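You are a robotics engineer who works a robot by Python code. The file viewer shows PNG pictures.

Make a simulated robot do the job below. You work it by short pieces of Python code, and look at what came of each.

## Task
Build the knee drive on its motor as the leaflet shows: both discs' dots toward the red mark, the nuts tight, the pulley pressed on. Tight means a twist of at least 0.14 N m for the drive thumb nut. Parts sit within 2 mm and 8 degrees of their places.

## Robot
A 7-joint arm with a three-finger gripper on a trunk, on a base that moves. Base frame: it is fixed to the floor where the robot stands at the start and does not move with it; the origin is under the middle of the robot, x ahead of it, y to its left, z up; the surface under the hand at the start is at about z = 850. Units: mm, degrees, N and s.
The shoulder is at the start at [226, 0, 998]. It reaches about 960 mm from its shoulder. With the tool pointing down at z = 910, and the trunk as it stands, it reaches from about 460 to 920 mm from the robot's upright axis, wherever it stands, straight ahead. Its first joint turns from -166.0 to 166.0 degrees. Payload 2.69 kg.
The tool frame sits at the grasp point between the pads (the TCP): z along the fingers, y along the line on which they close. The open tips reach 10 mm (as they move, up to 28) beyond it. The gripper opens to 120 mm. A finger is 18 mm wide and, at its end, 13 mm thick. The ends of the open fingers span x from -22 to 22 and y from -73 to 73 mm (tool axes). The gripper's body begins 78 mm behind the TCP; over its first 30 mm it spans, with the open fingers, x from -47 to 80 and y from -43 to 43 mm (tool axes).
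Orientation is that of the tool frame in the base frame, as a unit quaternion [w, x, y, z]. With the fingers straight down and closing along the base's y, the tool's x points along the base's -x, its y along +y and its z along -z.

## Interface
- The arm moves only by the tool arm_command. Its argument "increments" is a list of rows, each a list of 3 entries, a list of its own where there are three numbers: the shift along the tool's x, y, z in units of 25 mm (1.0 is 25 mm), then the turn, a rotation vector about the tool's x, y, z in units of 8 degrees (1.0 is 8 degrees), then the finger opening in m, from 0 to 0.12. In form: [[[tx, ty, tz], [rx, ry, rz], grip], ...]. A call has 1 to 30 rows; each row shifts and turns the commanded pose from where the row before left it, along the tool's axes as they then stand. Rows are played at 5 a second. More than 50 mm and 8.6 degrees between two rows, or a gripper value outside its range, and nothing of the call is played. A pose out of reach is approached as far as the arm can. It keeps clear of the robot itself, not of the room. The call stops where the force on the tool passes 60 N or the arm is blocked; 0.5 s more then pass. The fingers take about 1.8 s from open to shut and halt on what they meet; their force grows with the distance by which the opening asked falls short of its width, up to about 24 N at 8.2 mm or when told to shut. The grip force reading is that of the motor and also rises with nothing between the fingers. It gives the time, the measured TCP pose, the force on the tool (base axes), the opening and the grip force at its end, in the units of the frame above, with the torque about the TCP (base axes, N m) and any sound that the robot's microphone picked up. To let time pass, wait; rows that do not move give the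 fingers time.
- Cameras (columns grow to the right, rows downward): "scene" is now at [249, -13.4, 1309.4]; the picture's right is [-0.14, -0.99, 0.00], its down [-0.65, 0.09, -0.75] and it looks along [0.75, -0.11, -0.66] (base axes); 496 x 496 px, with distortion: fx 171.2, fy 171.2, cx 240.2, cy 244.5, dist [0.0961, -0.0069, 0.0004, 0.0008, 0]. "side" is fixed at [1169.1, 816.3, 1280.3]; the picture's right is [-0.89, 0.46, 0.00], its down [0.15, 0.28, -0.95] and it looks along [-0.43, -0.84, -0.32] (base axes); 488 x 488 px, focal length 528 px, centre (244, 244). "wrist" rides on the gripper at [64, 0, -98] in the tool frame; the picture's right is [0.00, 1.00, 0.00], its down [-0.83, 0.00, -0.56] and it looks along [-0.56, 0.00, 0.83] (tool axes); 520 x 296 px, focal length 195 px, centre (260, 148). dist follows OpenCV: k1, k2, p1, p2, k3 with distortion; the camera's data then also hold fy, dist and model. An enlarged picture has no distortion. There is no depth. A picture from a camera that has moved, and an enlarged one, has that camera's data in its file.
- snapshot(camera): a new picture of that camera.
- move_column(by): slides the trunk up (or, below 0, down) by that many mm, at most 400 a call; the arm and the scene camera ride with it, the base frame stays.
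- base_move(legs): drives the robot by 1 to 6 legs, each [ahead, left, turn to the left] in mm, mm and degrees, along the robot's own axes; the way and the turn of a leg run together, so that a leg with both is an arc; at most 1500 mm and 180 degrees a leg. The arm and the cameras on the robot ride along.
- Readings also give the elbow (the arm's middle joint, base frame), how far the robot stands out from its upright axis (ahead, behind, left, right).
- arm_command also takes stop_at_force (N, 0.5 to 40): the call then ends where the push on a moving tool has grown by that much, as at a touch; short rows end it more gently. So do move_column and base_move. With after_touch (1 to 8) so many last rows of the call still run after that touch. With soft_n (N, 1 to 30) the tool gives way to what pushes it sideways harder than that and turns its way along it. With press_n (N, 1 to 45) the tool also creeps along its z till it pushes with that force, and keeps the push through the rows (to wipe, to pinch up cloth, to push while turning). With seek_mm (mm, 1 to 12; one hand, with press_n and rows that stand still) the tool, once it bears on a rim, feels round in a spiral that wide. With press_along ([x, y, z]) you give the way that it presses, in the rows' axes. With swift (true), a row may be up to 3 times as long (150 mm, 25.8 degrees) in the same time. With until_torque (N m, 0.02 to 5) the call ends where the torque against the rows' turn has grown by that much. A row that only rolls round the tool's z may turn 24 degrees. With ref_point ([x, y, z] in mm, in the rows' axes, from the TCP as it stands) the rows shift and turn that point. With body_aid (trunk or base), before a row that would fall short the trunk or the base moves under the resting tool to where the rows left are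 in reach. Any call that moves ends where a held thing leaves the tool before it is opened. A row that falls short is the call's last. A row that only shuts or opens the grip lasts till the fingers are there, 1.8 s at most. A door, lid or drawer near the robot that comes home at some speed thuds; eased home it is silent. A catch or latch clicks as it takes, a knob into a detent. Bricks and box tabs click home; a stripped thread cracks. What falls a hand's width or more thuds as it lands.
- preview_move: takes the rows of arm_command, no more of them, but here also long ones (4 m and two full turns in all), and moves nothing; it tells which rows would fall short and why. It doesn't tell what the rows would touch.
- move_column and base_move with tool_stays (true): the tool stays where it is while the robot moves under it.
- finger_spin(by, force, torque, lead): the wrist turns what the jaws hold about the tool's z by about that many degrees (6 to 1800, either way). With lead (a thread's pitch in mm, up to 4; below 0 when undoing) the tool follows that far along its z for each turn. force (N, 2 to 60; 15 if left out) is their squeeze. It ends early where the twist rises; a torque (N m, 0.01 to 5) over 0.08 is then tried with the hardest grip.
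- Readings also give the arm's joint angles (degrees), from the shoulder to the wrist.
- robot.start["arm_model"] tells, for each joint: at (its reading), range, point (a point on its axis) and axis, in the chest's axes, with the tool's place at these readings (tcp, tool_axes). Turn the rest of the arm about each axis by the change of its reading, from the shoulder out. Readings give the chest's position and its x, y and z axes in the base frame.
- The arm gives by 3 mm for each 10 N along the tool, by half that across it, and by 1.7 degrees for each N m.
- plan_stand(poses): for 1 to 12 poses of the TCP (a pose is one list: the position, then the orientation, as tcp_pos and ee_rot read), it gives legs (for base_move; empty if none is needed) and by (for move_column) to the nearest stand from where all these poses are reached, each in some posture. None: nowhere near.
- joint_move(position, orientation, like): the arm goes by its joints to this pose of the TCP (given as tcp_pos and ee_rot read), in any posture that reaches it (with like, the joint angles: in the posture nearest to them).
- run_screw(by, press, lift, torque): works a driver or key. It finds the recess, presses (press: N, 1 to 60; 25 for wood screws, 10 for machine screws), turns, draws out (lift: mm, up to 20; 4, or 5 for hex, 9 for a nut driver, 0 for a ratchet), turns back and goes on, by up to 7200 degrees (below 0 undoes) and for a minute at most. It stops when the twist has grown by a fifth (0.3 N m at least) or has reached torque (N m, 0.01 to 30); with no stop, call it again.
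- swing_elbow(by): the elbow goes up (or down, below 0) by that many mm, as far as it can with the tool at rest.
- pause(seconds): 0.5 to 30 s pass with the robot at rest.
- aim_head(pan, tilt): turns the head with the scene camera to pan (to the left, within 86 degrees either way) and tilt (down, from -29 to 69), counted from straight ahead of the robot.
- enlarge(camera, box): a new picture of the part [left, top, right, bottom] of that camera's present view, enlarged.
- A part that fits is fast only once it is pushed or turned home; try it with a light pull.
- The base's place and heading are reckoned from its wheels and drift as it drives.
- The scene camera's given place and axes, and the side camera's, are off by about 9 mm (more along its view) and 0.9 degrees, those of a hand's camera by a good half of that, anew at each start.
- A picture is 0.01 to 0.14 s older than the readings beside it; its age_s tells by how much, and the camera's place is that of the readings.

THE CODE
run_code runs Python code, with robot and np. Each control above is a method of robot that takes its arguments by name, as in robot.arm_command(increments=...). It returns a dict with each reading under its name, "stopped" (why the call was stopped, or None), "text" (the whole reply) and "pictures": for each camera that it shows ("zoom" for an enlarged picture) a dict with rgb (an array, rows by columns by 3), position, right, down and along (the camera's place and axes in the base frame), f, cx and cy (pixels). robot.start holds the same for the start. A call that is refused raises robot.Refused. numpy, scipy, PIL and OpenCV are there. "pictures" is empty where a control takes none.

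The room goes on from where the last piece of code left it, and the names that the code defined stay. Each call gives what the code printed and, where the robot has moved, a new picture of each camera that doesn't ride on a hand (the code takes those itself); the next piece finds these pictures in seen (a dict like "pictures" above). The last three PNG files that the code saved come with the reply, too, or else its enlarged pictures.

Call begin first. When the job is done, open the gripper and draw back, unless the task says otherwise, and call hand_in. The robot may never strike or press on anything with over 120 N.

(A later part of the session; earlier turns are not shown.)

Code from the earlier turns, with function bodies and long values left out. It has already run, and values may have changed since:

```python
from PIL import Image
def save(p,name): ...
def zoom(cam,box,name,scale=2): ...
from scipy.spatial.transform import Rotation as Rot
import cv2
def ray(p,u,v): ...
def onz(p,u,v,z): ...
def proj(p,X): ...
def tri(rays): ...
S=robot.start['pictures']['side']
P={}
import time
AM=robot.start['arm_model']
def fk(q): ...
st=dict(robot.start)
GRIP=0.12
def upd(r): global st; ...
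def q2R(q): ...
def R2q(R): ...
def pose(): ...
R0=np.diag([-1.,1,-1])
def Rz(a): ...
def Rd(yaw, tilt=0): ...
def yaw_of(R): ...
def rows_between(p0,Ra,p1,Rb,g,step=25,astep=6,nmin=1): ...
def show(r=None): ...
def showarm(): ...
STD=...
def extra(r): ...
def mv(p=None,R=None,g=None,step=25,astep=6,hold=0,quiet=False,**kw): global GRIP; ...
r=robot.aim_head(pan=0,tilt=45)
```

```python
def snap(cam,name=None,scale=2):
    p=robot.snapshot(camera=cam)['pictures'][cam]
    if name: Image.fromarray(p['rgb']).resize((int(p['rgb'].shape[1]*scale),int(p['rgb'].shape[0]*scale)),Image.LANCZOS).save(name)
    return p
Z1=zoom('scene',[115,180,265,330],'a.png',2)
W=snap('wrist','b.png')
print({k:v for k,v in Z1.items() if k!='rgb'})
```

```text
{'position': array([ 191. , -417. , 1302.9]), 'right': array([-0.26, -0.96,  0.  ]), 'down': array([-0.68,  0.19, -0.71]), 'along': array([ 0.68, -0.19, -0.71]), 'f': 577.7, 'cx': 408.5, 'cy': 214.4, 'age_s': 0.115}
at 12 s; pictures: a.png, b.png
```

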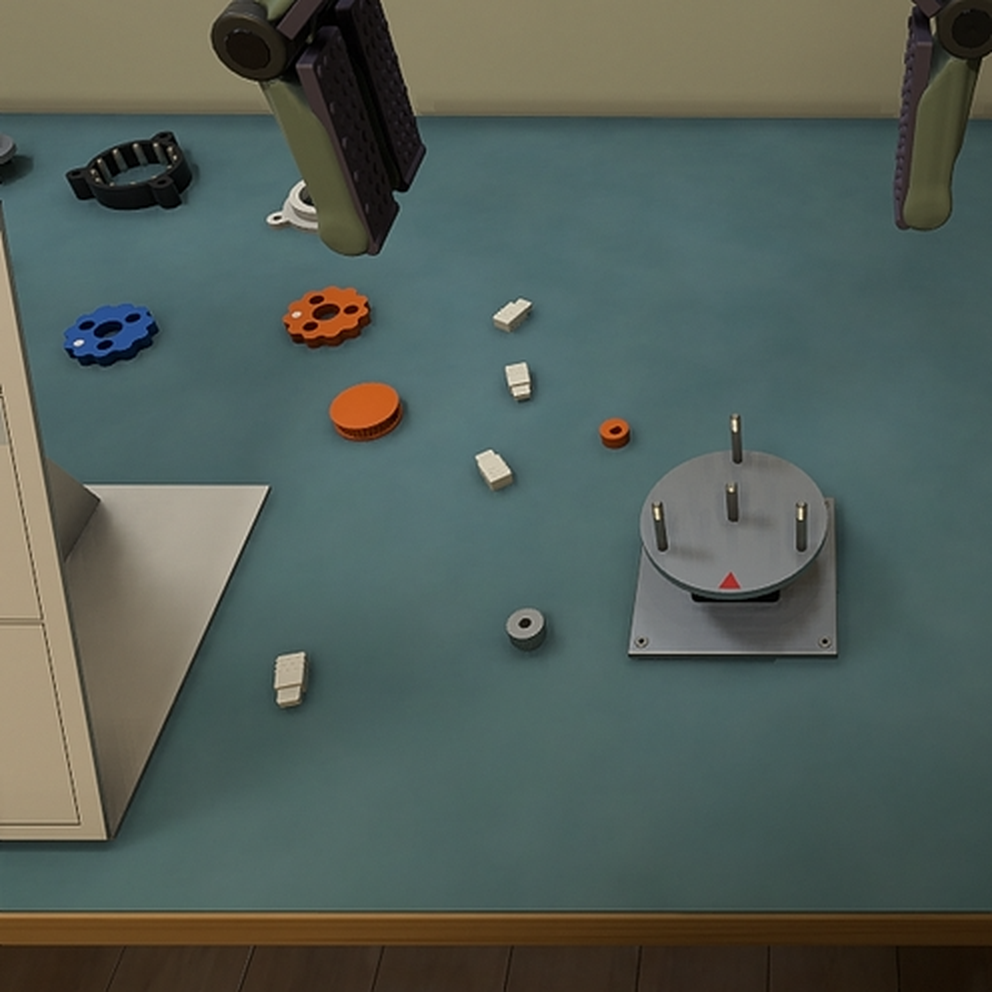

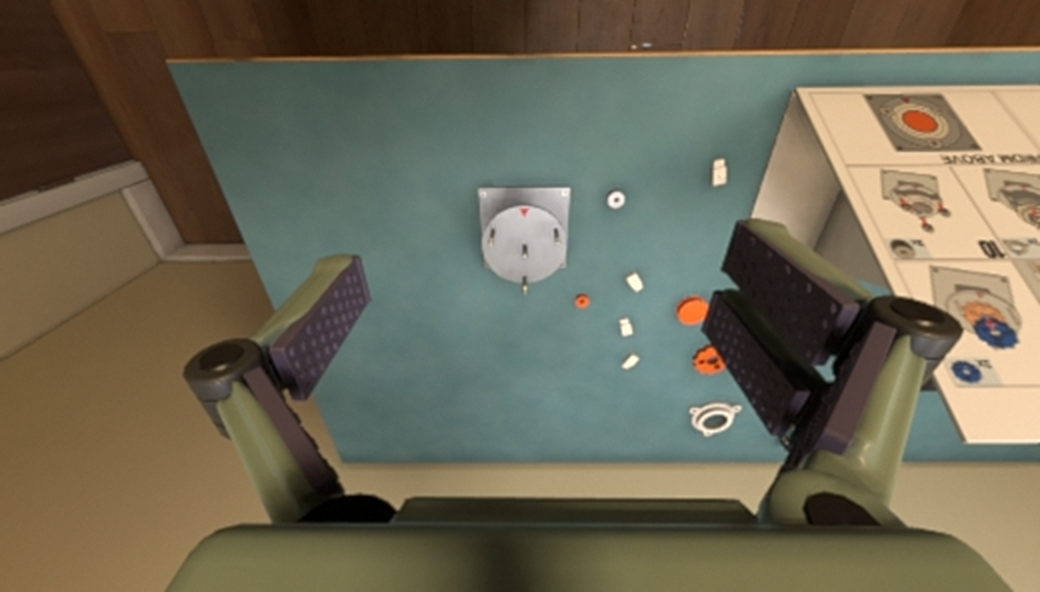

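```python
print('plate corners',onz(W,479/2,188/2,853),onz(W,571/2,188/2,853))
print('shaft top',tri([ray(W,524.5/2,255/2),ray(Z1,732/2,486/2)]))
print('ocam',onz(W,582/2,301/2,858),'nut',onz(W,616/2,200/2,862),'pulley',onz(W,693/2,311/2,862))
H=-15.3
r=mv([535,-512,1010],Rd(H)); showarm()
W=snap('wrist','a.png')
r=mv([535,-512,1010],Rd(H)); 
r=mv([535,-512,1010],Rd(H)); 
```

```text
plate corners [ 497.08 -496.96  853.  ] [ 521.26 -406.26  853.  ]
shaft top (array([ 568.22, -472.24,  882.61]), [np.float64(4.422095696823294), np.float64(4.422095696823411)])
ocam [ 659.01 -419.54  858.  ] nut [ 542.   -364.85  862.  ] pulley [ 705.45 -291.97  862.  ]
   >> joints allow a turn about the tool's z of: [60.0, -50.0]
p [ 533.4 -513.5 1009. ] yaw -15.17 z [-0.1  0. ] F [1.2, -0.5, -0.5] T [0.03, -0.02, 0.05] op 120.1 gf 0.2 stop None
q [63.1, 109.3, -62.3, 114.1, -59.9, 105.5, -120.0] elbow [268.6, -730.3, 1133.2] base [-47.5, -349.4, -15.3] chest [74.6, -384.7, 996.3]
   >> joints allow a turn about the tool's z of: [60.0, -50.0]
p [ 535.3 -510.8 1009.2] yaw -15.17 z [0. 0.] F [-0.7, 0.8, -0.1] T [0.01, -0.01, -0.03] op 120.1 gf 0.1 stop None
   >> joints allow a turn about the tool's z of: [60.0, -50.0]
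p [ 535.2 -513.2 1009.7] yaw -15.87 z [0. 0.] F [-0.7, 0.0, 0.4] T [0.01, -0.02, -0.01] op 120.1 gf 0.1 stop None
at 15 s; pictures: scene, side, a.png
```

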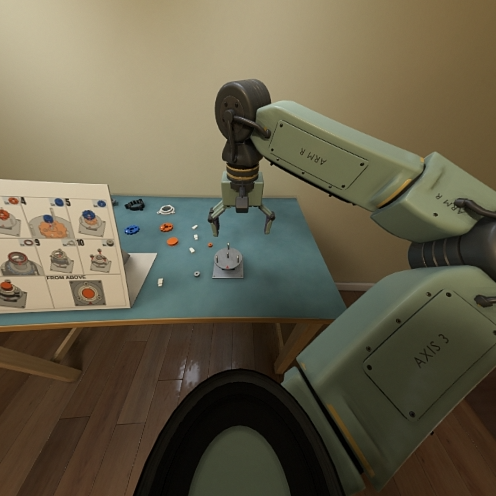

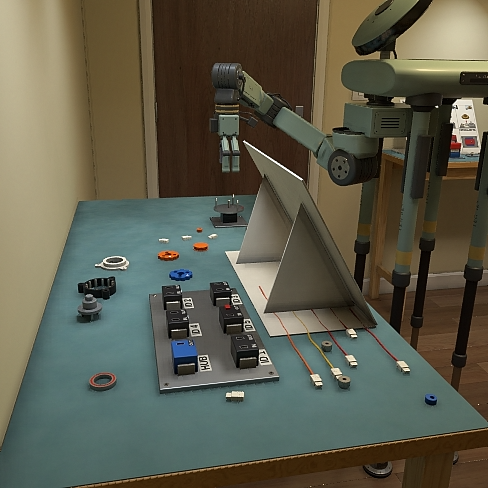

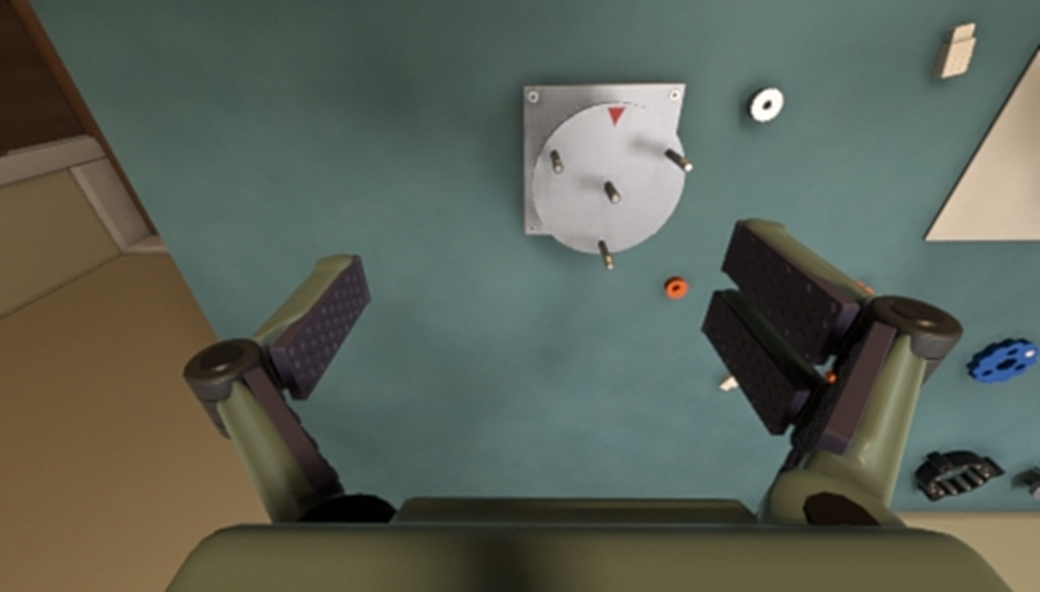

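```python
STD.add("joints allow a turn about the tool's z of")
print(onz(W,612/2,187/2,890))
r=mv([555,-466,985],Rd(H)); 
W=snap('wrist','a.png')
Zw=zoom('wrist',[160,20,360,190],'b.png',2)
print({k:v for k,v in Zw.items() if k!='rgb'},Zw['rgb'].shape)
print({k:v for k,v in W.items() if k!='rgb'})
```

```text
[ 553.25 -464.19  890.  ]
p [ 554.7 -465.3  986.6] yaw -15.29 z [-0.  -0.1] F [0.7, -0.6, -0.4] T [0.01, 0.0, 0.02] op 120.1 gf 0.1 stop None
{'position': array([ 492.9, -448.2, 1085.5]), 'right': array([ 0.26,  0.97, -0.  ]), 'down': array([ 0.8 , -0.22,  0.56]), 'along': array([ 0.54, -0.15, -0.83]), 'f': 339.9, 'cx': 260.0, 'cy': 222.9, 'age_s': 0.108} (296, 520, 3)
{'position': array([ 492.9, -448.2, 1085.5]), 'right': array([ 0.26,  0.97, -0.  ]), 'down': array([ 0.8 , -0.22,  0.56]), 'along': array([ 0.54, -0.15, -0.83]), 'f': 195.2, 'cx': 260.0, 'cy': 148.0, 'age_s': 0.108}
at 16 s; pictures: scene, side, a.png, b.png
```

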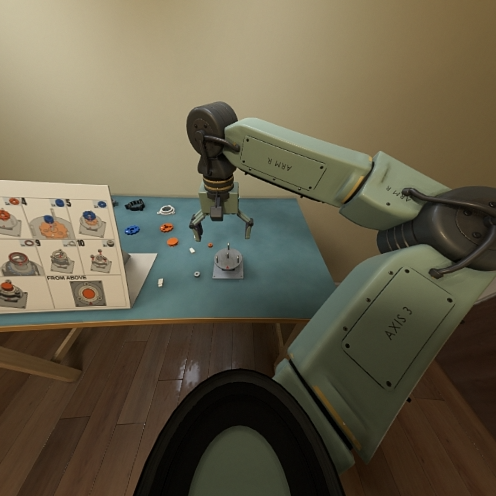

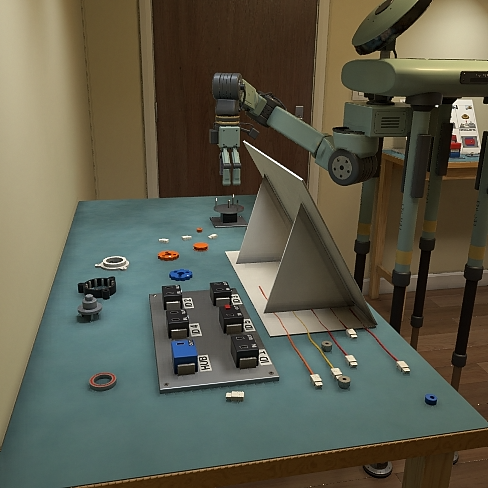

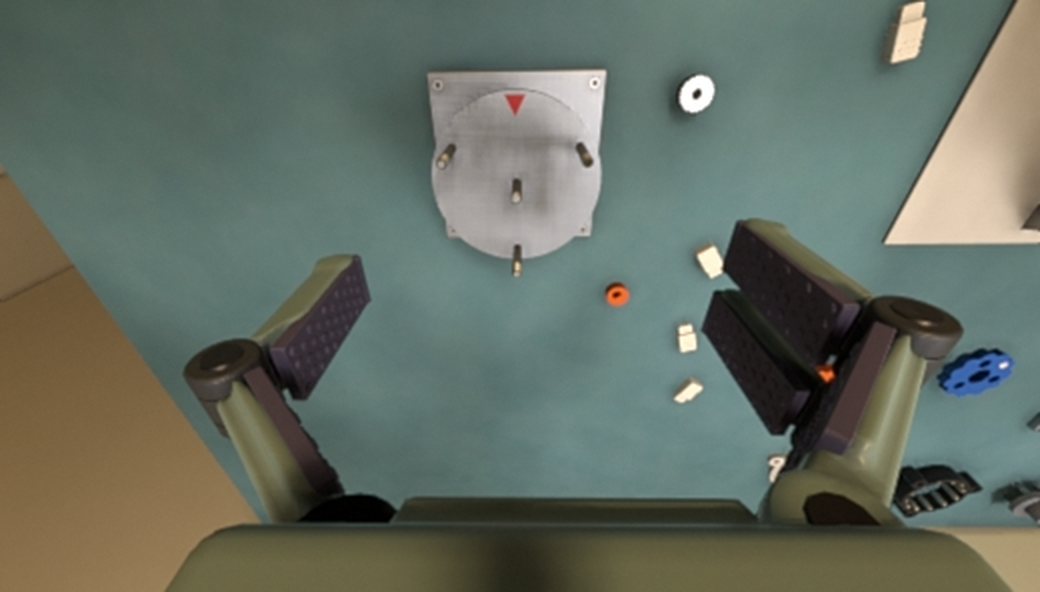

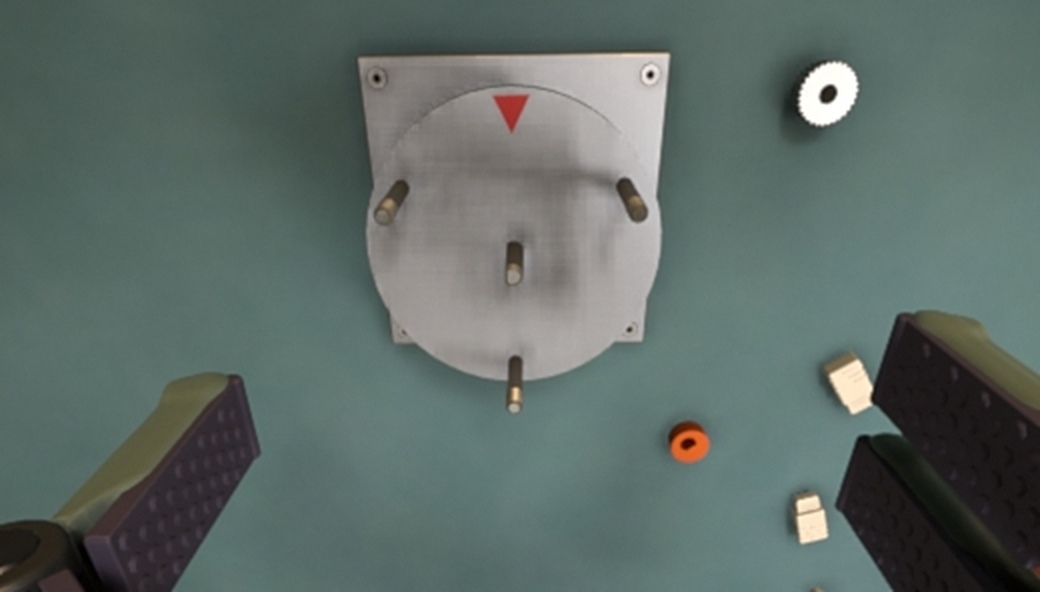

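```python
CAMS={'wrist':(520,296,195.2,260.,148.)}
def hi(box,k=4,name=None,cam='wrist',rot=False):
    w,h,f,cx,cy=CAMS[cam]
    l,t,r_,b=box
    Wd,Hd=int((r_-l)*k),int((b-t)*k)
    tw,th=w/k,h/k
    nx=int(np.ceil((r_-l)/(tw-2)));ny=int(np.ceil((b-t)/(th-2)))
    F=f*k;CX=(cx-l)*k;CY=(cy-t)*k
    acc=np.zeros((Hd,Wd,3));wt=np.zeros((Hd,Wd))
    for iy in range(ny):
        for ix in range(nx):
            x0=(l-.5+(r_-l+1-tw)*ix/(nx-1)) if nx>1 else (l+r_-tw)/2
            y0=(t-.5+(b-t+1-th)*iy/(ny-1)) if ny>1 else (t+b-th)/2
            x0=min(max(x0,0),w-tw);y0=min(max(y0,0),h-th)
            p=robot.enlarge(camera=cam,box=[x0,y0,x0+tw,y0+th])['pictures']['zoom']
            s=F/p['f']
            # continuous coords: pixel centre i is at i+0.5
            M=np.array([[s,0,CX-s*p['cx']+.5*s-.5],[0,s,CY-s*p['cy']+.5*s-.5]])
            a=cv2.warpAffine(p['rgb'].astype(np.float32),M,(Wd,Hd),flags=cv2.INTER_CUBIC,borderMode=cv2.BORDER_REPLICATE)
            m=cv2.warpAffine(np.ones(p['rgb'].shape[:2],np.float32),M,(Wd,Hd),flags=cv2.INTER_LINEAR)**4
            acc+=a*m[...,None];wt+=m
    img=np.clip(acc/np.maximum(wt,1e-6)[...,None],0,255).astype(np.uint8)
    P=dict(rgb=img,f=F,cx=CX-.5,cy=CY-.5,position=p['position'],right=p['right'],down=p['down'],along=p['along'],tcp=np.array(st['tcp_pos']),R=q2R(st['ee_rot']),op=st['opening'])
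    if name: Image.fromarray(img).save(name)
    return P
t0=time.time()
M1=hi([200,25,320,145],6,'a.png'); print(time.time()-t0)
p=robot.enlarge(camera='wrist',box=[200.3,25.4,200.3+520/6,25.4+296/6]); print(p['text'],{k:v for k,v in p['pictures']['zoom'].items() if k!='rgb'})
np.set_printoptions(precision=4); print(M1['right'],M1['down'],M1['along'],M1['R'])
np.set_printoptions(precision=2)
```

```text
4.400525808334351
6.00 times; it has an f, cx and cy of its own {'position': array([ 492.9, -448.2, 1085.5]), 'right': array([ 0.26,  0.97, -0.  ]), 'down': array([ 0.8 , -0.22,  0.56]), 'along': array([ 0.54, -0.15, -0.83]), 'f': 1170.7, 'cx': 358.1, 'cy': 735.5, 'age_s': 0.108}
[ 0.2598  0.9657 -0.0016] [ 0.8031 -0.2151  0.5557] [ 0.5364 -0.1457 -0.8313] [[-0.9646  0.2637 -0.0003]
 [ 0.2637  0.9646 -0.002 ]
 [-0.0003 -0.002  -1.    ]]
at 16 s; pictures: a.png
```

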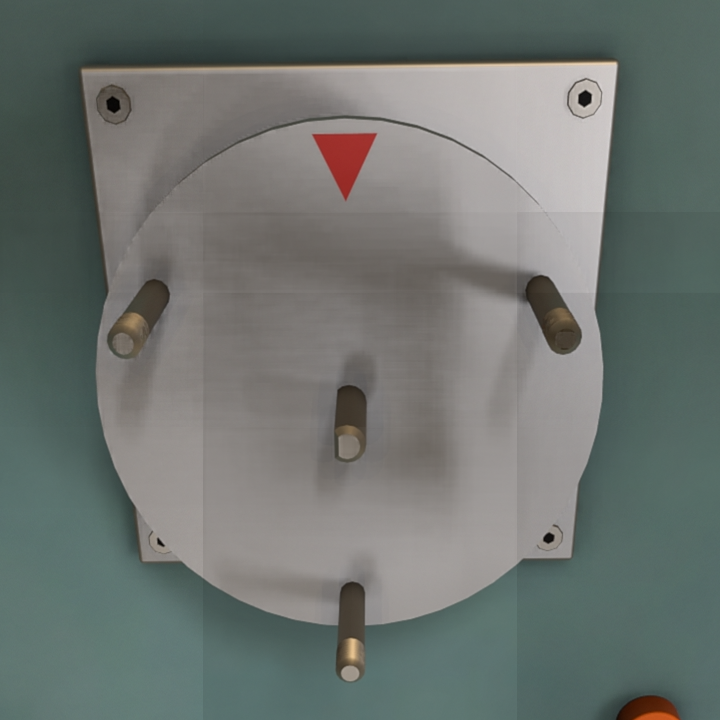

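```python
MOT=np.array([554.,-464.5,890.])
def look_at(X,half=55,k=4,name=None):
    W=robot.snapshot(camera='wrist')['pictures']['wrist']
    c=proj(W,X); d=(np.array(X)-W['position'])@W['along']; h=half*195/d
    box=[int(max(0,c[0]-h)),int(max(0,c[1]-h)),int(min(520,c[0]+h)),int(min(296,c[1]+h))]
    return hi(box,k,name)
views=[]
def viewpose(yaw,tilt,dist,off=(0,0),roll=0):
    R=Rd(yaw,tilt)@Rot.from_euler('x',roll,degrees=True).as_matrix()
    return MOT-R[:,2]*dist+R[:,0]*off[0]+R[:,1]*off[1],R
for a in [(H,0,90,(0,0)),(H+40,0,90,(15,0)),(H,0,130,(30,25)),(H-45,0,90,(15,0)),(H-90,0,90,(15,0)),(H-135,0,90,(15,0)),(H-180,0,90,(15,0))]:
    p,R=viewpose(*a); r=mv(p,R,astep=8)
    if r['stopped']: break
    views.append(look_at(MOT-[0,0,10],70,4))
showarm()
def sheet(ims,name,cols=4,size=400):
    rows=int(np.ceil(len(ims)/cols)); S_=Image.new('RGB',(cols*size,rows*size))
    for i,im in enumerate(ims):
        im=Image.fromarray(im); s=size/max(im.size); S_.paste(im.resize((int(im.width*s),int(im.height*s)),Image.LANCZOS),((i%cols)*size,(i//cols)*size))
    S_.save(name)
sheet([v['rgb'] for v in views],'a.png')
```

```text
p [ 554.8 -464.   978.3] yaw -15.29 z [0. 0.] F [0.4, -0.1, -0.3] T [-0.01, 0.0, 0.0] op 120.1 gf 0.0 stop None
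p [ 540.2 -470.9  981.5] yaw 24.82 z [0.2 0.3] F [-0.7, -0.5, 0.4] T [0.02, -0.02, 0.02] op 120.1 gf 0.0 stop None
p [ 531.8 -432.7 1019.1] yaw -15.40 z [-0.1 -0.2] F [-0.5, 0.4, -0.3] T [0.02, 0.0, -0.01] op 120.1 gf 0.1 stop None
p [ 546.  -450.8  980.5] yaw -60.16 z [0.1 0.1] F [-0.9, -0.7, 0.1] T [0.01, -0.02, -0.01] op 120.1 gf 0.0 stop None
p [ 558.1 -450.5  981.1] yaw -105.27 z [-0.1  0.1] F [0.1, 0.2, 0.4] T [-0.03, 0.01, 0.05] op 120.1 gf 0.0 stop None
p [ 566.4 -457.7  979.6] yaw -150.34 z [ 0.2 -0.2] F [0.4, 0.4, 0.6] T [0.0, 0.01, -0.03] op 120.1 gf 0.0 stop None
p [ 570.  -468.1  979.4] yaw 164.60 z [ 0.2 -0.3] F [-0.4, 0.1, 0.0] T [-0.01, 0.0, -0.04] op 120.1 gf 0.0 stop None
q [56.0, 113.4, -70.4, 112.9, -60.9, 97.5, 63.1] elbow [308.7, -712.8, 1150.5] base [-47.6, -349.4, -15.3] chest [76.2, -386.1, 998.2]
at 27 s; pictures: scene, side, a.png
```

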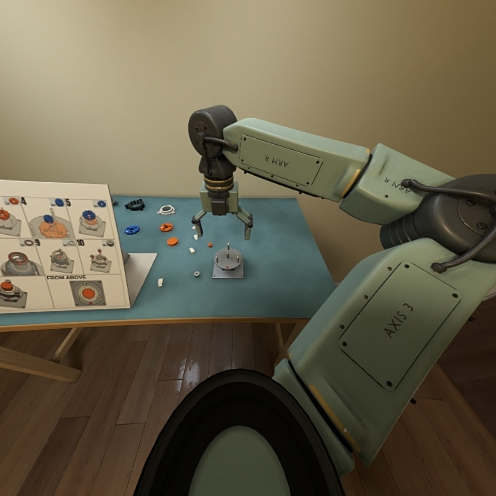

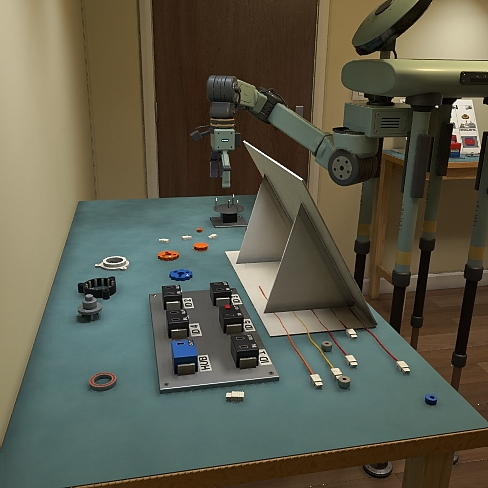

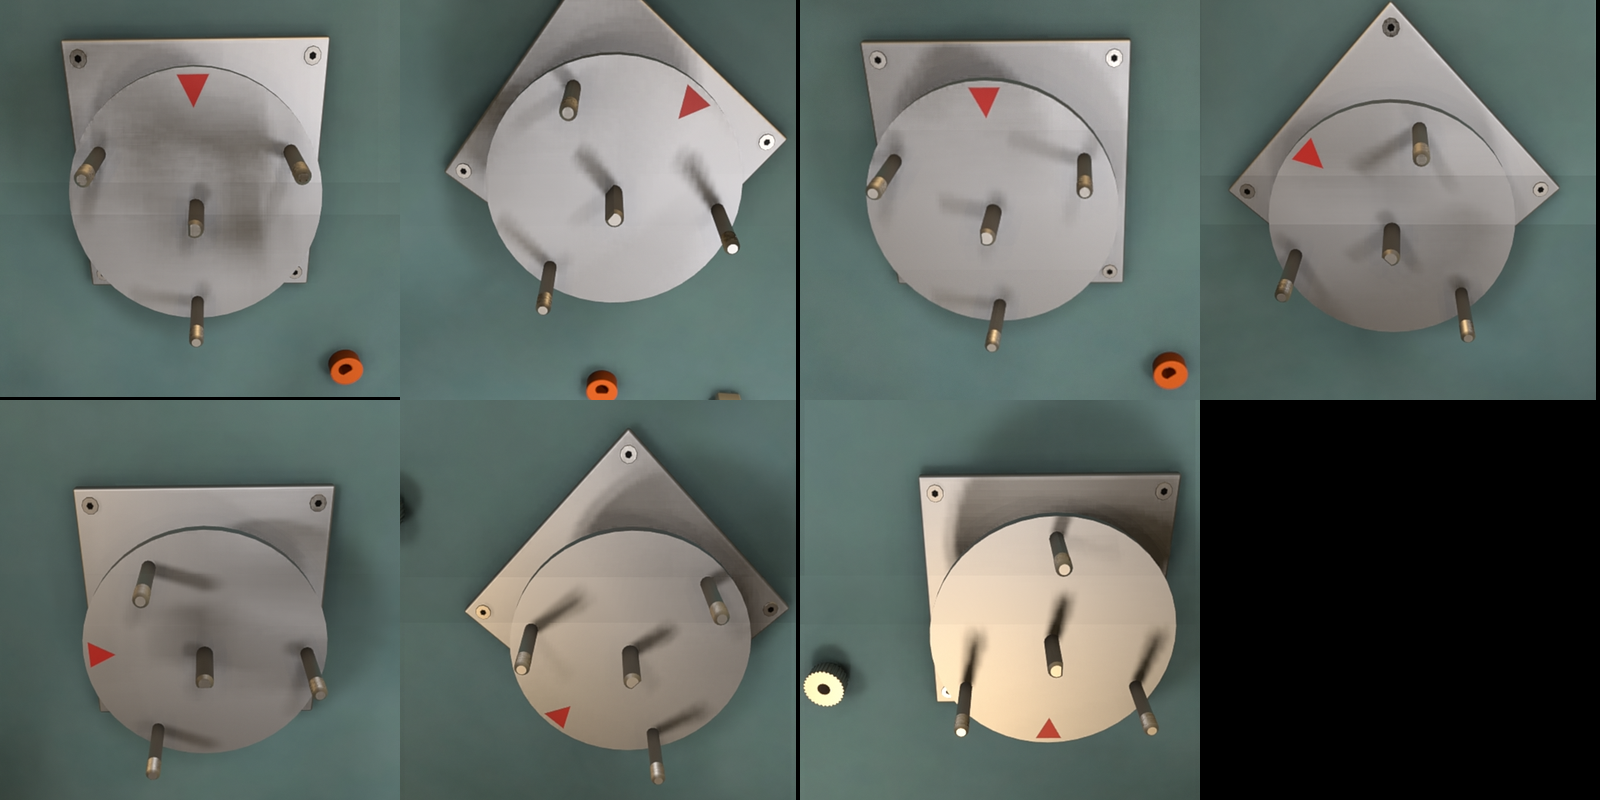

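```python
for a in [(H-90,0,105,(15,0),20),(H-90,0,105,(15,0),-20),(H,-20,105,(0,0),0),(H,20,105,(0,0),0),(H,0,105,(10,0),20),(H,0,105,(10,0),-20),(H,0,70,(-15,0),0)]:
    p,R=viewpose(*a); r=mv(p,R,astep=8)
    if r['stopped']: break
    views.append(look_at(MOT-[0,0,10],70,4))
showarm()
sheet([v['rgb'] for v in views[7:]],'a.png')
```

```text
p [ 591.  -459.9  989.9] yaw -105.01 z [-18.9   5.6] F [0.5, 0.7, 0.0] T [0.03, 0.0, 0.02] op 120.1 gf 0.1 stop None
p [ 523.3 -439.8  988.8] yaw -104.77 z [19.1 -5.5] F [1.5, -0.5, 0.1] T [0.0, -0.02, -0.01] op 120.1 gf 0.1 stop None
p [ 519.2 -455.4  986.6] yaw -15.23 z [18.7 -4.8] F [-0.2, 0.4, -0.6] T [-0.03, 0.04, 0.0] op 120.1 gf 0.0 stop None
p [ 589.8 -472.3  989.9] yaw -15.66 z [-19.4   5.5] F [0.3, 0.3, 0.4] T [-0.03, 0.0, 0.02] op 120.1 gf 0.0 stop None
p [ 552.8 -428.3  987.4] yaw -15.31 z [ -4.5 -19.4] F [0.2, 0.9, -0.2] T [-0.02, 0.0, 0.01] op 120.1 gf 0.1 stop None
p [ 535.3 -498.   989.3] yaw -15.16 z [ 5.4 19.4] F [0.1, -0.1, 0.7] T [0.0, -0.01, 0.01] op 120.1 gf 0.1 stop None
p [ 567.7 -467.1  960.3] yaw -15.40 z [-0.7 -0.6] F [0.0, 0.5, -0.1] T [-0.02, -0.01, -0.01] op 120.1 gf 0.0 stop None
q [54.6, 109.7, -71.0, 114.5, -63.9, 98.9, -114.7] elbow [322.0, -713.1, 1128.9] base [-47.6, -349.4, -15.4] chest [74.3, -385.3, 997.6]
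at 39 s; pictures: scene, side, a.png
```

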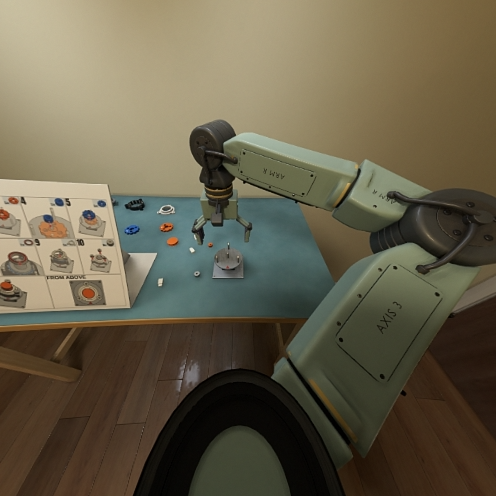

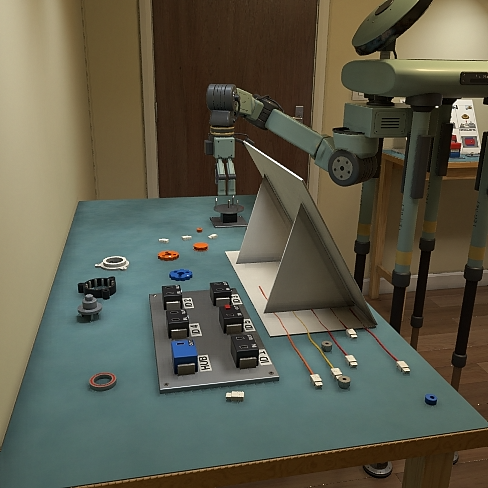

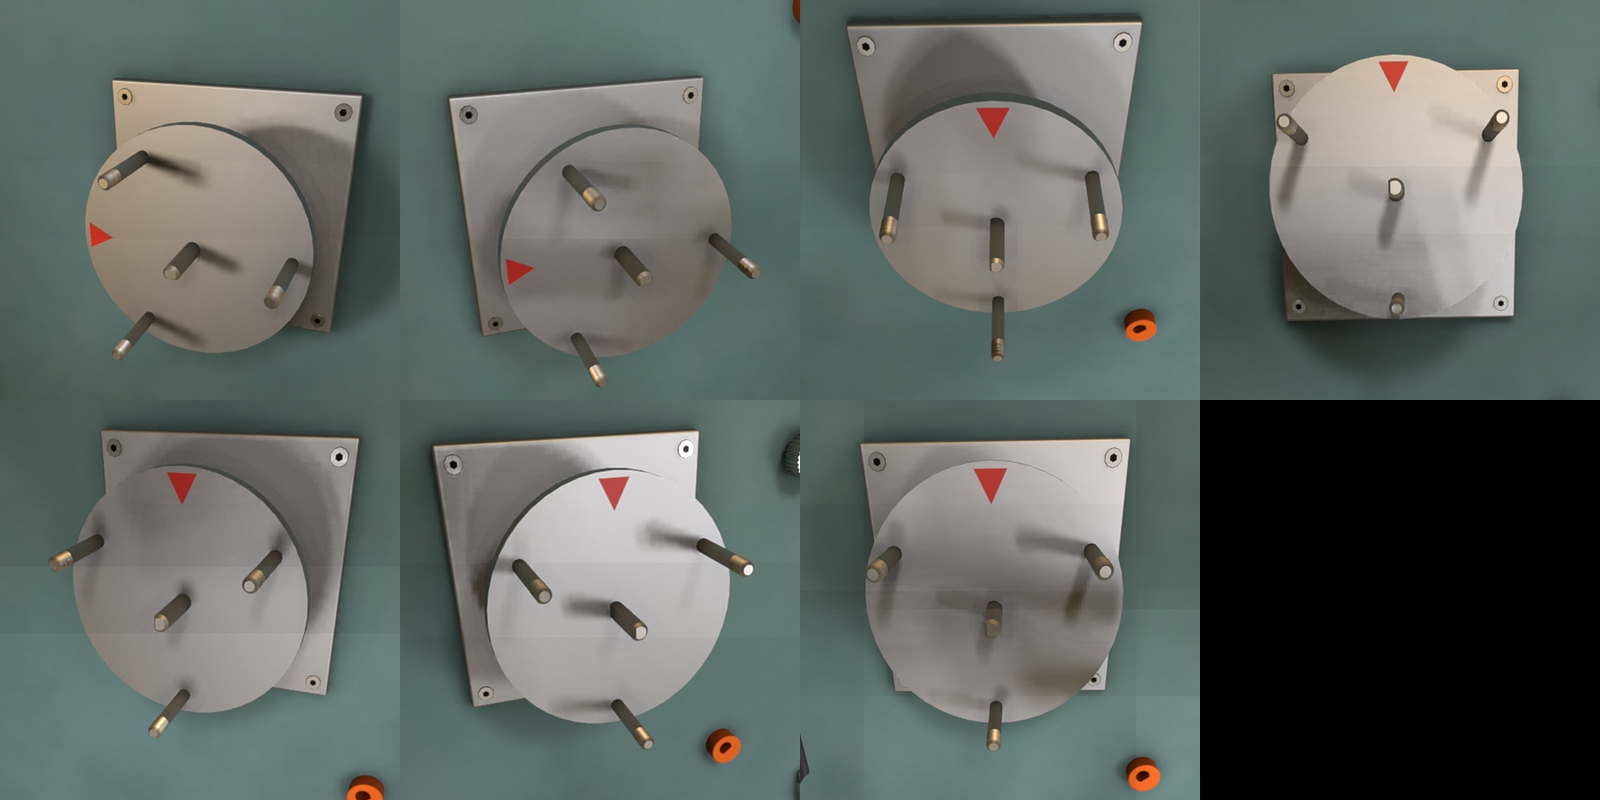

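```python
from scipy.optimize import least_squares
from scipy import ndimage as ndi
ann=[dict(S0=(78,58),S1=(312,55),S2=(296,272),T0=(83,180),T1=(303,177),T2=(196,342)),
dict(S1=(367,142),S3=(63,171),T0=(169,113),T1=(332,248),T2=(143,309)),
dict(S0=(78,60),S1=(314,58),S2=(309,271),T0=(74,192),T1=(284,191),T2=(192,346)),
dict(S0=(47,190),S1=(190,27),S2=(340,189),T0=(82,294),T1=(221,158),T2=(268,336)),
dict(S1=(90,106),S2=(318,103),T0=(153,372),T1=(141,201),T2=(320,293)),
dict(S1=(83,212),S2=(228,54),S3=(371,209),T0=(257,379),T1=(122,269),T2=(321,218)),
dict(S2=(135,93),S3=(364,91),T0=(352,330),T1=(161,331),T2=(264,169)),
dict(S1=(125,96),S2=(343,112),S3=(317,321),T0=(118,353),T1=(104,183),T2=(272,301)),
dict(S1=(69,115),S2=(290,95),S0=(95,324),T0=(202,381),T1=(199,204),T2=(354,271)),
dict(S0=(66,46),S1=(322,42),T0=(87,238),T1=(302,235),T2=(198,356)),
dict(S0=(87,89),S1=(304,84),S2=(301,303),S3=(98,307),T0=(84,121),T1=(302,118),T2=(198,310)),
dict(S0=(114,48),S1=(339,56),S2=(313,282),T0=(56,163),T1=(249,186),T2=(154,332)),
dict(S0=(53,64),S1=(286,49),S3=(86,294),T0=(144,197),T1=(349,169),T2=(249,343)),
dict(S0=(77,62),S1=(313,57),T0=(75,175),T1=(305,171),T2=(193,346))]
def darkblob(img,c,r=7):
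    g=img.astype(float).mean(2); c=np.array(c,float)
    for it in range(3):
        x0,y0=int(round(c[0])),int(round(c[1])); s=g[y0-r:y0+r+1,x0-r:x0+r+1]
        yy,xx=np.mgrid[-r:r+1,-r:r+1]; m=xx**2+yy**2<=r*r
        lo,hi_=s[m].min(),np.percentile(s[m],70); w=np.clip(((lo+hi_)/2-s)/(hi_-lo)*4+.5,0,1)*m
        c=np.array([x0+(w*xx).sum()/w.sum(),y0+(w*yy).sum()/w.sum()])
    return c
def redtri(img):
    a=img.astype(float); s=(a[...,0]-(a[...,1]+a[...,2])/2)
    m=(s>45)&(np.abs(a[...,1]-a[...,2])<18)
    lab,n=ndi.label(m); k=np.argmax(ndi.sum(m,lab,range(1,n+1)))+1
    mm=ndi.binary_dilation(lab==k,iterations=3); lv=np.median(s[lab==k]); bg=np.median(s[ndi.binary_dilation(mm,iterations=3)&~mm])
    w=np.clip((s-bg)/(lv-bg),0,1)*mm; yy,xx=np.mgrid[:s.shape[0],:s.shape[1]]
    return np.array([(w*xx).sum(),(w*yy).sum()])/w.sum()
obs=[]
for i,(v,a) in enumerate(zip(views,ann)):
    s=max(v['rgb'].shape[:2])/400
    for n,c in a.items():
        c=(np.array(c)+.5)*s-.5
        if n[0]=='S': obs.append((i,n,darkblob(v['rgb'],c,6),.4))
        else: obs.append((i,n,c,1.0))
    obs.append((i,'R',redtri(v['rgb']),.3))
names=sorted({o[1] for o in obs})
def camR(p): 
    M=np.array([p['right'],p['down'],p['along']]).T; u,_,vt=np.linalg.svd(M); return u@vt
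X0={n:tri([ray(views[i],*c) for i,m,c,_ in obs if m==n])[0] for n in names}
Rtc=Rot.from_matrix([v['R'].T@camR(v) for v in views]).mean().as_matrix(); ttc=np.mean([v['R'].T@(v['position']-v['tcp']) for v in views],0)
print(Rtc,ttc,np.std([v['R'].T@(v['position']-v['tcp']) for v in views],0))
def res(x,sp,sr):
    dR=Rot.from_rotvec(x[:3]).as_matrix();dt=x[3:6];Xs=dict(zip(names,x[6:6+3*len(names)].reshape(-1,3)));e=x[6+3*len(names):].reshape(-1,6)
    out=[]
    cams=[(Rot.from_rotvec(e[i,3:]/57.3).as_matrix()@camR(v)@dR, v['tcp']+e[i,:3]+Rot.from_rotvec(e[i,3:]/57.3).as_matrix()@camR(v)@Rtc.T@(ttc+dt)) for i,v in enumerate(views)]
    for i,n,c,s in obs:
        v=views[i];R,t=cams[i];d=R.T@(Xs[n]-t)
        out+=[(v['cx']+v['f']*d[0]/d[2]-c[0])/s,(v['cy']+v['f']*d[1]/d[2]-c[1])/s]
    return np.r_[out,(e[:,:3]/sp).ravel(),(e[:,3:]/sr).ravel()]
x0=np.r_[np.zeros(6),np.array([X0[n] for n in names]).ravel(),np.zeros(6*len(views))]
sol=least_squares(res,x0,args=(.8,.15),loss='soft_l1',x_scale='jac'); x=sol.x
print('rot',np.degrees(x[:3]),'dt',x[3:6]); XS=dict(zip(names,x[6:6+3*len(names)].reshape(-1,3))); print(XS)
print(x[6+3*len(names):].reshape(-1,6)); print('rms',np.sqrt(np.mean(sol.fun[:2*len(obs)]**2)))
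cov=np.linalg.inv(sol.jac.T@sol.jac); print(np.degrees(np.sqrt(np.diag(cov))[:3]),np.sqrt(np.diag(cov))[3:9])
```

```text
[[ 0.   -0.83 -0.56]
 [ 1.    0.    0.  ]
 [ 0.   -0.56  0.83]] [ 64.54  -0.13 -98.61] [0.87 0.85 0.73]
rot [ 0.33 -0.24 -0.12] dt [ 2.82 -6.79 -1.42]
{'R': array([ 510.24, -463.22,  893.05]), 'S0': array([ 496.23, -501.82,  855.89]), 'S1': array([ 516.58, -422.51,  855.78]), 'S2': array([ 596.01, -442.86,  855.85]), 'S3': array([ 575.51, -522.15,  855.95]), 'T0': array([ 521.61, -497.16,  921.46]), 'T1': array([ 536.63, -438.57,  921.67]), 'T2': array([ 580.14, -480.94,  921.41])}
[[-0.58  0.19  1.41 -0.03  0.05 -0.06]
 [-0.77  0.64 -0.23  0.02 -0.11  0.  ]
 [-0.16 -0.17 -0.24 -0.06  0.06  0.24]
 [ 0.2  -0.49  0.13 -0.    0.06 -0.01]
 [-0.06  0.11 -0.23 -0.02 -0.01 -0.01]
 [ 1.    0.13 -0.15  0.02  0.03  0.1 ]
 [-0.83  0.39  0.32 -0.03  0.09 -0.06]
 [ 0.42  0.49 -0.34  0.05 -0.07 -0.05]
 [ 0.27 -0.19 -0.24  0.02 -0.11  0.01]
 [ 0.25  0.    1.4  -0.01 -0.01  0.02]
 [ 0.3  -1.22 -0.22  0.02 -0.02 -0.  ]
 [ 0.63 -0.67  0.56 -0.08 -0.12 -0.01]
 [-0.59 -0.1  -0.23  0.06  0.   -0.04]
 [-0.17  0.42 -0.57 -0.    0.1   0.01]]
rms 0.9375684860286565
[0.1  0.14 0.2 ] [1.26 0.5  3.22 0.79 0.37 1.13]
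at 39 s; pictures: none, as the robot has not moved
```

```python
rr=sol.fun[:2*len(obs)].reshape(-1,2)*np.array([o[3] for o in obs])[:,None]
for n in names: print(n,' '.join('%d:(%.1f,%.1f)'%(o[0],*r_) for o,r_ in zip(obs,rr) if o[1]==n))
e=x[6+3*len(names):].reshape(-1,6)
tcp_from_cam=np.array([v['position']-camR(v)@Rtc.T@ttc for v in views]); tcp_rd=np.array([v['tcp'] for v in views])
print(np.c_[e[:,:3],tcp_from_cam-tcp_rd])
print([np.degrees(Rot.from_matrix(v['R'].T@camR(v)@Rtc.T).as_rotvec()) for v in views])
```

```text
R 0:(-0.1,0.1) 1:(0.0,-0.1) 2:(-0.1,-0.1) 3:(-0.2,-0.1) 4:(0.2,0.0) 5:(-0.0,0.2) 6:(-2.9,0.1) 7:(0.1,0.0) 8:(-0.0,0.1) 9:(0.0,-0.1) 10:(-0.0,0.1) 11:(-0.0,-0.1) 12:(0.0,-0.0) 13:(0.1,0.2)
S0 0:(-0.2,0.0) 2:(0.1,0.1) 3:(0.1,-0.2) 8:(0.0,-0.2) 9:(-0.1,0.1) 10:(-0.1,-0.2) 11:(0.1,-0.0) 12:(0.0,0.0) 13:(-0.0,-0.1)
S1 0:(0.4,-0.1) 1:(-0.1,0.1) 2:(-0.1,-0.1) 3:(-0.0,0.2) 4:(0.0,-0.1) 5:(0.3,-0.1) 7:(0.0,0.1) 8:(0.1,0.1) 9:(0.1,-0.1) 10:(0.0,-0.1) 11:(0.0,0.1) 12:(0.1,-0.1) 13:(-0.1,-0.2)
S2 0:(-0.2,0.1) 2:(0.0,-0.1) 3:(-0.1,-0.0) 4:(-0.2,0.0) 5:(-0.0,-0.1) 6:(0.2,0.4) 7:(0.2,-0.1) 8:(-0.0,-0.1) 10:(0.2,0.2) 11:(-0.1,0.1)
S3 1:(0.1,0.0) 5:(-0.2,0.0) 6:(0.3,-0.3) 7:(-0.3,-0.2) 10:(0.0,-0.0) 12:(0.0,0.1)
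T0 0:(-0.2,-0.8) 1:(-0.1,-0.4) 2:(0.3,0.5) 3:(0.6,1.4) 4:(-0.3,1.8) 5:(1.0,-0.6) 6:(-0.6,-1.0) 7:(-0.8,1.0) 8:(-0.1,-0.3) 9:(1.2,-0.5) 10:(1.7,1.2) 11:(-1.1,1.7) 12:(0.8,-1.6) 13:(-1.0,-1.5)
T1 0:(0.3,-0.0) 1:(0.7,-0.1) 2:(0.4,0.3) 3:(0.7,0.6) 4:(-0.4,-0.7) 5:(-0.8,0.0) 6:(1.5,0.8) 7:(0.1,-0.4) 8:(-0.2,-0.4) 9:(-1.4,0.9) 10:(-0.8,-0.2) 11:(0.5,-0.7) 12:(-2.2,0.4) 13:(-0.0,0.5)
T2 0:(0.9,-0.3) 1:(0.2,0.2) 2:(0.2,0.1) 3:(0.7,0.2) 4:(-0.2,0.1) 5:(0.3,-0.5) 6:(0.1,-0.5) 7:(-0.6,0.2) 8:(0.2,1.0) 9:(-0.1,0.9) 10:(-1.2,-2.4) 11:(0.5,-0.3) 12:(-1.7,0.5) 13:(1.4,-0.7)
[[-0.58  0.19  1.41  0.05 -0.08  0.41]
 [-0.77  0.64 -0.23 -1.68  0.97 -0.71]
 [-0.16 -0.17 -0.24 -0.38  0.12  0.89]
 [ 0.2  -0.49  0.13 -0.34  0.37 -0.67]
 [-0.06  0.11 -0.23 -1.15  0.41  0.68]
 [ 1.    0.13 -0.15  1.12  0.41 -1.49]
 [-0.83  0.39  0.32 -1.45  0.61 -0.66]
 [ 0.42  0.49 -0.34 -0.07  0.61 -0.18]
 [ 0.27 -0.19 -0.24  0.59 -0.34  0.17]
 [ 0.25  0.    1.4   1.17 -0.28  1.73]
 [ 0.3  -1.22 -0.22  0.43 -0.96  0.12]
 [ 0.63 -0.67  0.56 -0.02 -1.19  0.17]
 [-0.59 -0.1  -0.23 -0.87  1.4   0.38]
 [-0.17  0.42 -0.57  0.64 -0.17  0.58]]
[array([-0.07, -0.02, -0.01]), array([ 0.03,  0.19, -0.06]), array([-0.08,  0.01,  0.03]), array([ 0.03, -0.01, -0.08]), array([-0.11, -0.06,  0.01]), array([ 0.14, -0.07,  0.05]), array([ 0.01, -0.12, -0.11]), array([ 0.03, -0.08, -0.07]), array([0.09, 0.01, 0.08]), array([-0.04,  0.07,  0.06]), array([-0.07, -0.07, -0.04]), array([ 0.04,  0.12, -0.1 ]), array([0.06, 0.04, 0.13]), array([-0.06, -0.01,  0.1 ])]
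at 39 s; pictures: none, as the robot has not moved
```

```python
def redtri(img,c=None,rad=60):
    a=img.astype(float); s=(a[...,0]-a[...,1])/(a.sum(2)/3+20)
    m=(s>0.45)&((a[...,1]-a[...,2])/(a[...,0]+1)<0.13)
    if c is not None:
        yy,xx=np.mgrid[:s.shape[0],:s.shape[1]]; m&=(xx-c[0])**2+(yy-c[1])**2<rad*rad
    lab,n=ndi.label(m)
    if n==0: return None
    k=np.argmax(ndi.sum(m,lab,range(1,n+1)))+1
    s=a[...,1]
    mm=ndi.binary_dilation(lab==k,iterations=3); lv=np.median(s[lab==k]); bg=np.median(s[ndi.binary_dilation(mm,iterations=2)&~mm])
    w=np.clip(((s-bg)/(lv-bg)-.5)*2+.5,0,1)*mm; yy,xx=np.mgrid[:s.shape[0],:s.shape[1]]
    return np.array([(w*xx).sum(),(w*yy).sum()])/w.sum()
obs=[(i,n,redtri(views[i]['rgb']) if n=='R' else c,(.15 if n[0]!='T' else 1.)) for i,n,c,s in obs]
def motor_pts(g):
    a,zs,rs,zt,rr_,zp=g
    d=dict(S0=(-a,-a,zs),S1=(-a,a,zs),S2=(a,a,zs),S3=(a,-a,zs),R=(-rr_,0,zp))
    for n,an in (('T0',-120),('T1',120),('T2',0)): d[n]=(rs*np.cos(np.radians(an)),rs*np.sin(np.radians(an)),zt)
    return {k:np.array(v,float) for k,v in d.items()}
ttc=np.array([64.,0,-98.])
def prior(v):
    Rr=Rot.from_matrix([v['R'],camR(v)@Rtc.T]).mean(weights=[.3,.7]).as_matrix()
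    return .5*(v['tcp']+v['position']-Rr@ttc),Rr
PR=[prior(v) for v in views]
def res(x):
    dR=Rot.from_rotvec(x[:3]/57.3).as_matrix();dt=x[3:6];mp=motor_pts(x[9:15]);Rm=Rz(x[8]);e=x[15:].reshape(-1,6)
    out=[];cams=[]
    for i,(p,R) in enumerate(PR):
        R=Rot.from_rotvec(e[i,3:]/57.3).as_matrix()@R; cams.append((R@Rtc@dR,p+e[i,:3]+R@(ttc+dt)))
    for i,n,c,s in obs:
        v=views[i];R,t=cams[i];d=R.T@(Rm@mp[n]+[x[6],x[7],0]-t)
        out+=[(v['cx']+v['f']*d[0]/d[2]-c[0])/s,(v['cy']+v['f']*d[1]/d[2]-c[1])/s]
    return np.r_[out,(e[:,:3]/.45).ravel(),(e[:,3:]/.06).ravel()]
x0=np.r_[.3,-.2,-.1,2.8,-6.8,-1.4,546,-472,-14.4,41,856,35,921.5,37,893,np.zeros(6*len(views))]
sol=least_squares(res,x0,loss='soft_l1',f_scale=2,x_scale='jac'); x=sol.x
cov=np.linalg.inv(sol.jac.T@sol.jac)
print(x[:15]);print(np.sqrt(np.diag(cov))[:15]);print(x[15:].reshape(-1,6).std(0),np.sqrt(np.mean(sol.fun[:2*len(obs)]**2)))
RC=Rtc@Rot.from_rotvec(x[:3]/57.3).as_matrix(); TC=ttc+x[3:6]; MG=x[9:15].copy(); MPOS=x[6:9].copy(); ECAL=x[15:].reshape(-1,6).copy()
```

```text
[   0.39   -0.3    -0.11    4.03   -6.66   -5.77  545.87 -472.34  -14.44   41.56  856.33   35.5   923.01   37.48  894.05]
[0.04 0.06 0.08 0.71 0.23 1.84 0.19 0.18 0.1  0.35 0.65 0.31 0.65 0.32 0.58]
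[0.28 0.35 0.62 0.02 0.04 0.08] 0.8569724428511829
at 39 s; pictures: none, as the robot has not moved
```

```python
CMD=[None,None]
def sync():
    p,R=pose(); CMD[0]=p;CMD[1]=R
def mv(p=None,R=None,g=None,step=25,astep=8,hold=0,quiet=False,**kw):
    global GRIP
    p0,Ra=CMD
    p=p0 if p is None else np.array(p,float); R=Ra if R is None else R
    if g is not None: GRIP=g
    rows=rows_between(p0,Ra,p,R,GRIP,step,astep)+[[[0,0,0],[0,0,0],float(GRIP)]]*hold
    CMD[0]=p;CMD[1]=R
    for i in range(0,len(rows),30):
        r=upd(robot.arm_command(increments=rows[i:i+30],**kw))
        extra(r)
        if r['stopped']: sync(); break
    if not quiet or r['stopped']: show()
    return r
def camof(v):
    p,R=prior(v); return R@RC,p+R@TC
def setcam(v,R,t):
    v=dict(v); v.update(right=R[:,0],down=R[:,1],along=R[:,2],position=t); return v
def corr(v):
    w=setcam(v,*camof(v)); w['raw']=v; return w
def mworld(n): return Rz(MPOS[2])@motor_pts(MG)[n]+[MPOS[0],MPOS[1],0]
sync()
MOT=np.array([MPOS[0],MPOS[1],894.]); H=MPOS[2]
Hv=Rz(H)
new=[];cmds=[]
for off in [(0,0,70),(0,80,110),(0,-110,110),(70,0,130),(-100,0,130),(0,0,230),(0,0,70)]:
    r=mv(MOT+Hv@np.array(off,float),Rd(H),hold=2)
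    if r['stopped']: break
    v=look_at(MOT-[0,0,10],75,5); new.append(v); cmds.append(CMD[0].copy())
showarm()
sheet([v['rgb'] for v in new],'a.png')
```

```text
>> mean force: [-0.79, -0.37, 0.22]
p [ 548.  -472.1  964.1] yaw -14.48 z [0.3 0.2] F [0.2, -0.3, 0.4] T [0.01, 0.01, 0.04] op 120.1 gf 0.1 stop None
   >> mean force: [0.77, 0.27, 0.56]
p [ 567.6 -396.  1002.7] yaw -14.48 z [0.2 0.3] F [0.2, 0.0, -0.6] T [0.02, 0.02, 0.02] op 120.1 gf 0.2 stop None
   >> mean force: [0.1, -0.61, -0.17]
p [ 518.1 -579.7 1001.3] yaw -14.59 z [0.1 0.2] F [-0.1, -0.3, 0.0] T [-0.01, 0.02, 0.03] op 120.1 gf 0.0 stop None
   >> mean force: [0.45, 0.24, 0.09]
p [ 613.6 -491.2 1022.5] yaw -14.48 z [0.  0.3] F [-0.2, -0.9, -1.2] T [0.02, -0.01, -0.01] op 120.1 gf 0.1 stop None
   >> mean force: [-0.75, 0.36, 0.3]
p [ 450.  -448.  1022.6] yaw -14.48 z [0.2 0.3] F [-0.5, 0.2, -0.7] T [-0.02, -0.01, -0.01] op 120.1 gf 0.0 stop None
   >> mean force: [0.05, -0.44, 0.74]
p [ 545.4 -472.8 1123.2] yaw -14.48 z [0.  0.3] F [1.1, -0.7, 0.4] T [-0.01, 0.0, -0.02] op 120.1 gf 0.1 stop None
   >> mean force: [-0.1, 0.09, -0.41]
p [ 547.2 -473.9  963.3] yaw -14.48 z [0.  0.3] F [-0.8, 0.5, 0.7] T [-0.01, -0.01, 0.01] op 120.1 gf 0.0 stop None
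q [59.6, 111.1, -69.4, 118.3, -61.6, 96.5, -116.5] elbow [289.2, -724.4, 1138.8] base [-47.6, -349.4, -15.3] chest [75.3, -385.8, 998.3]
at 51 s; pictures: scene, side, a.png
```

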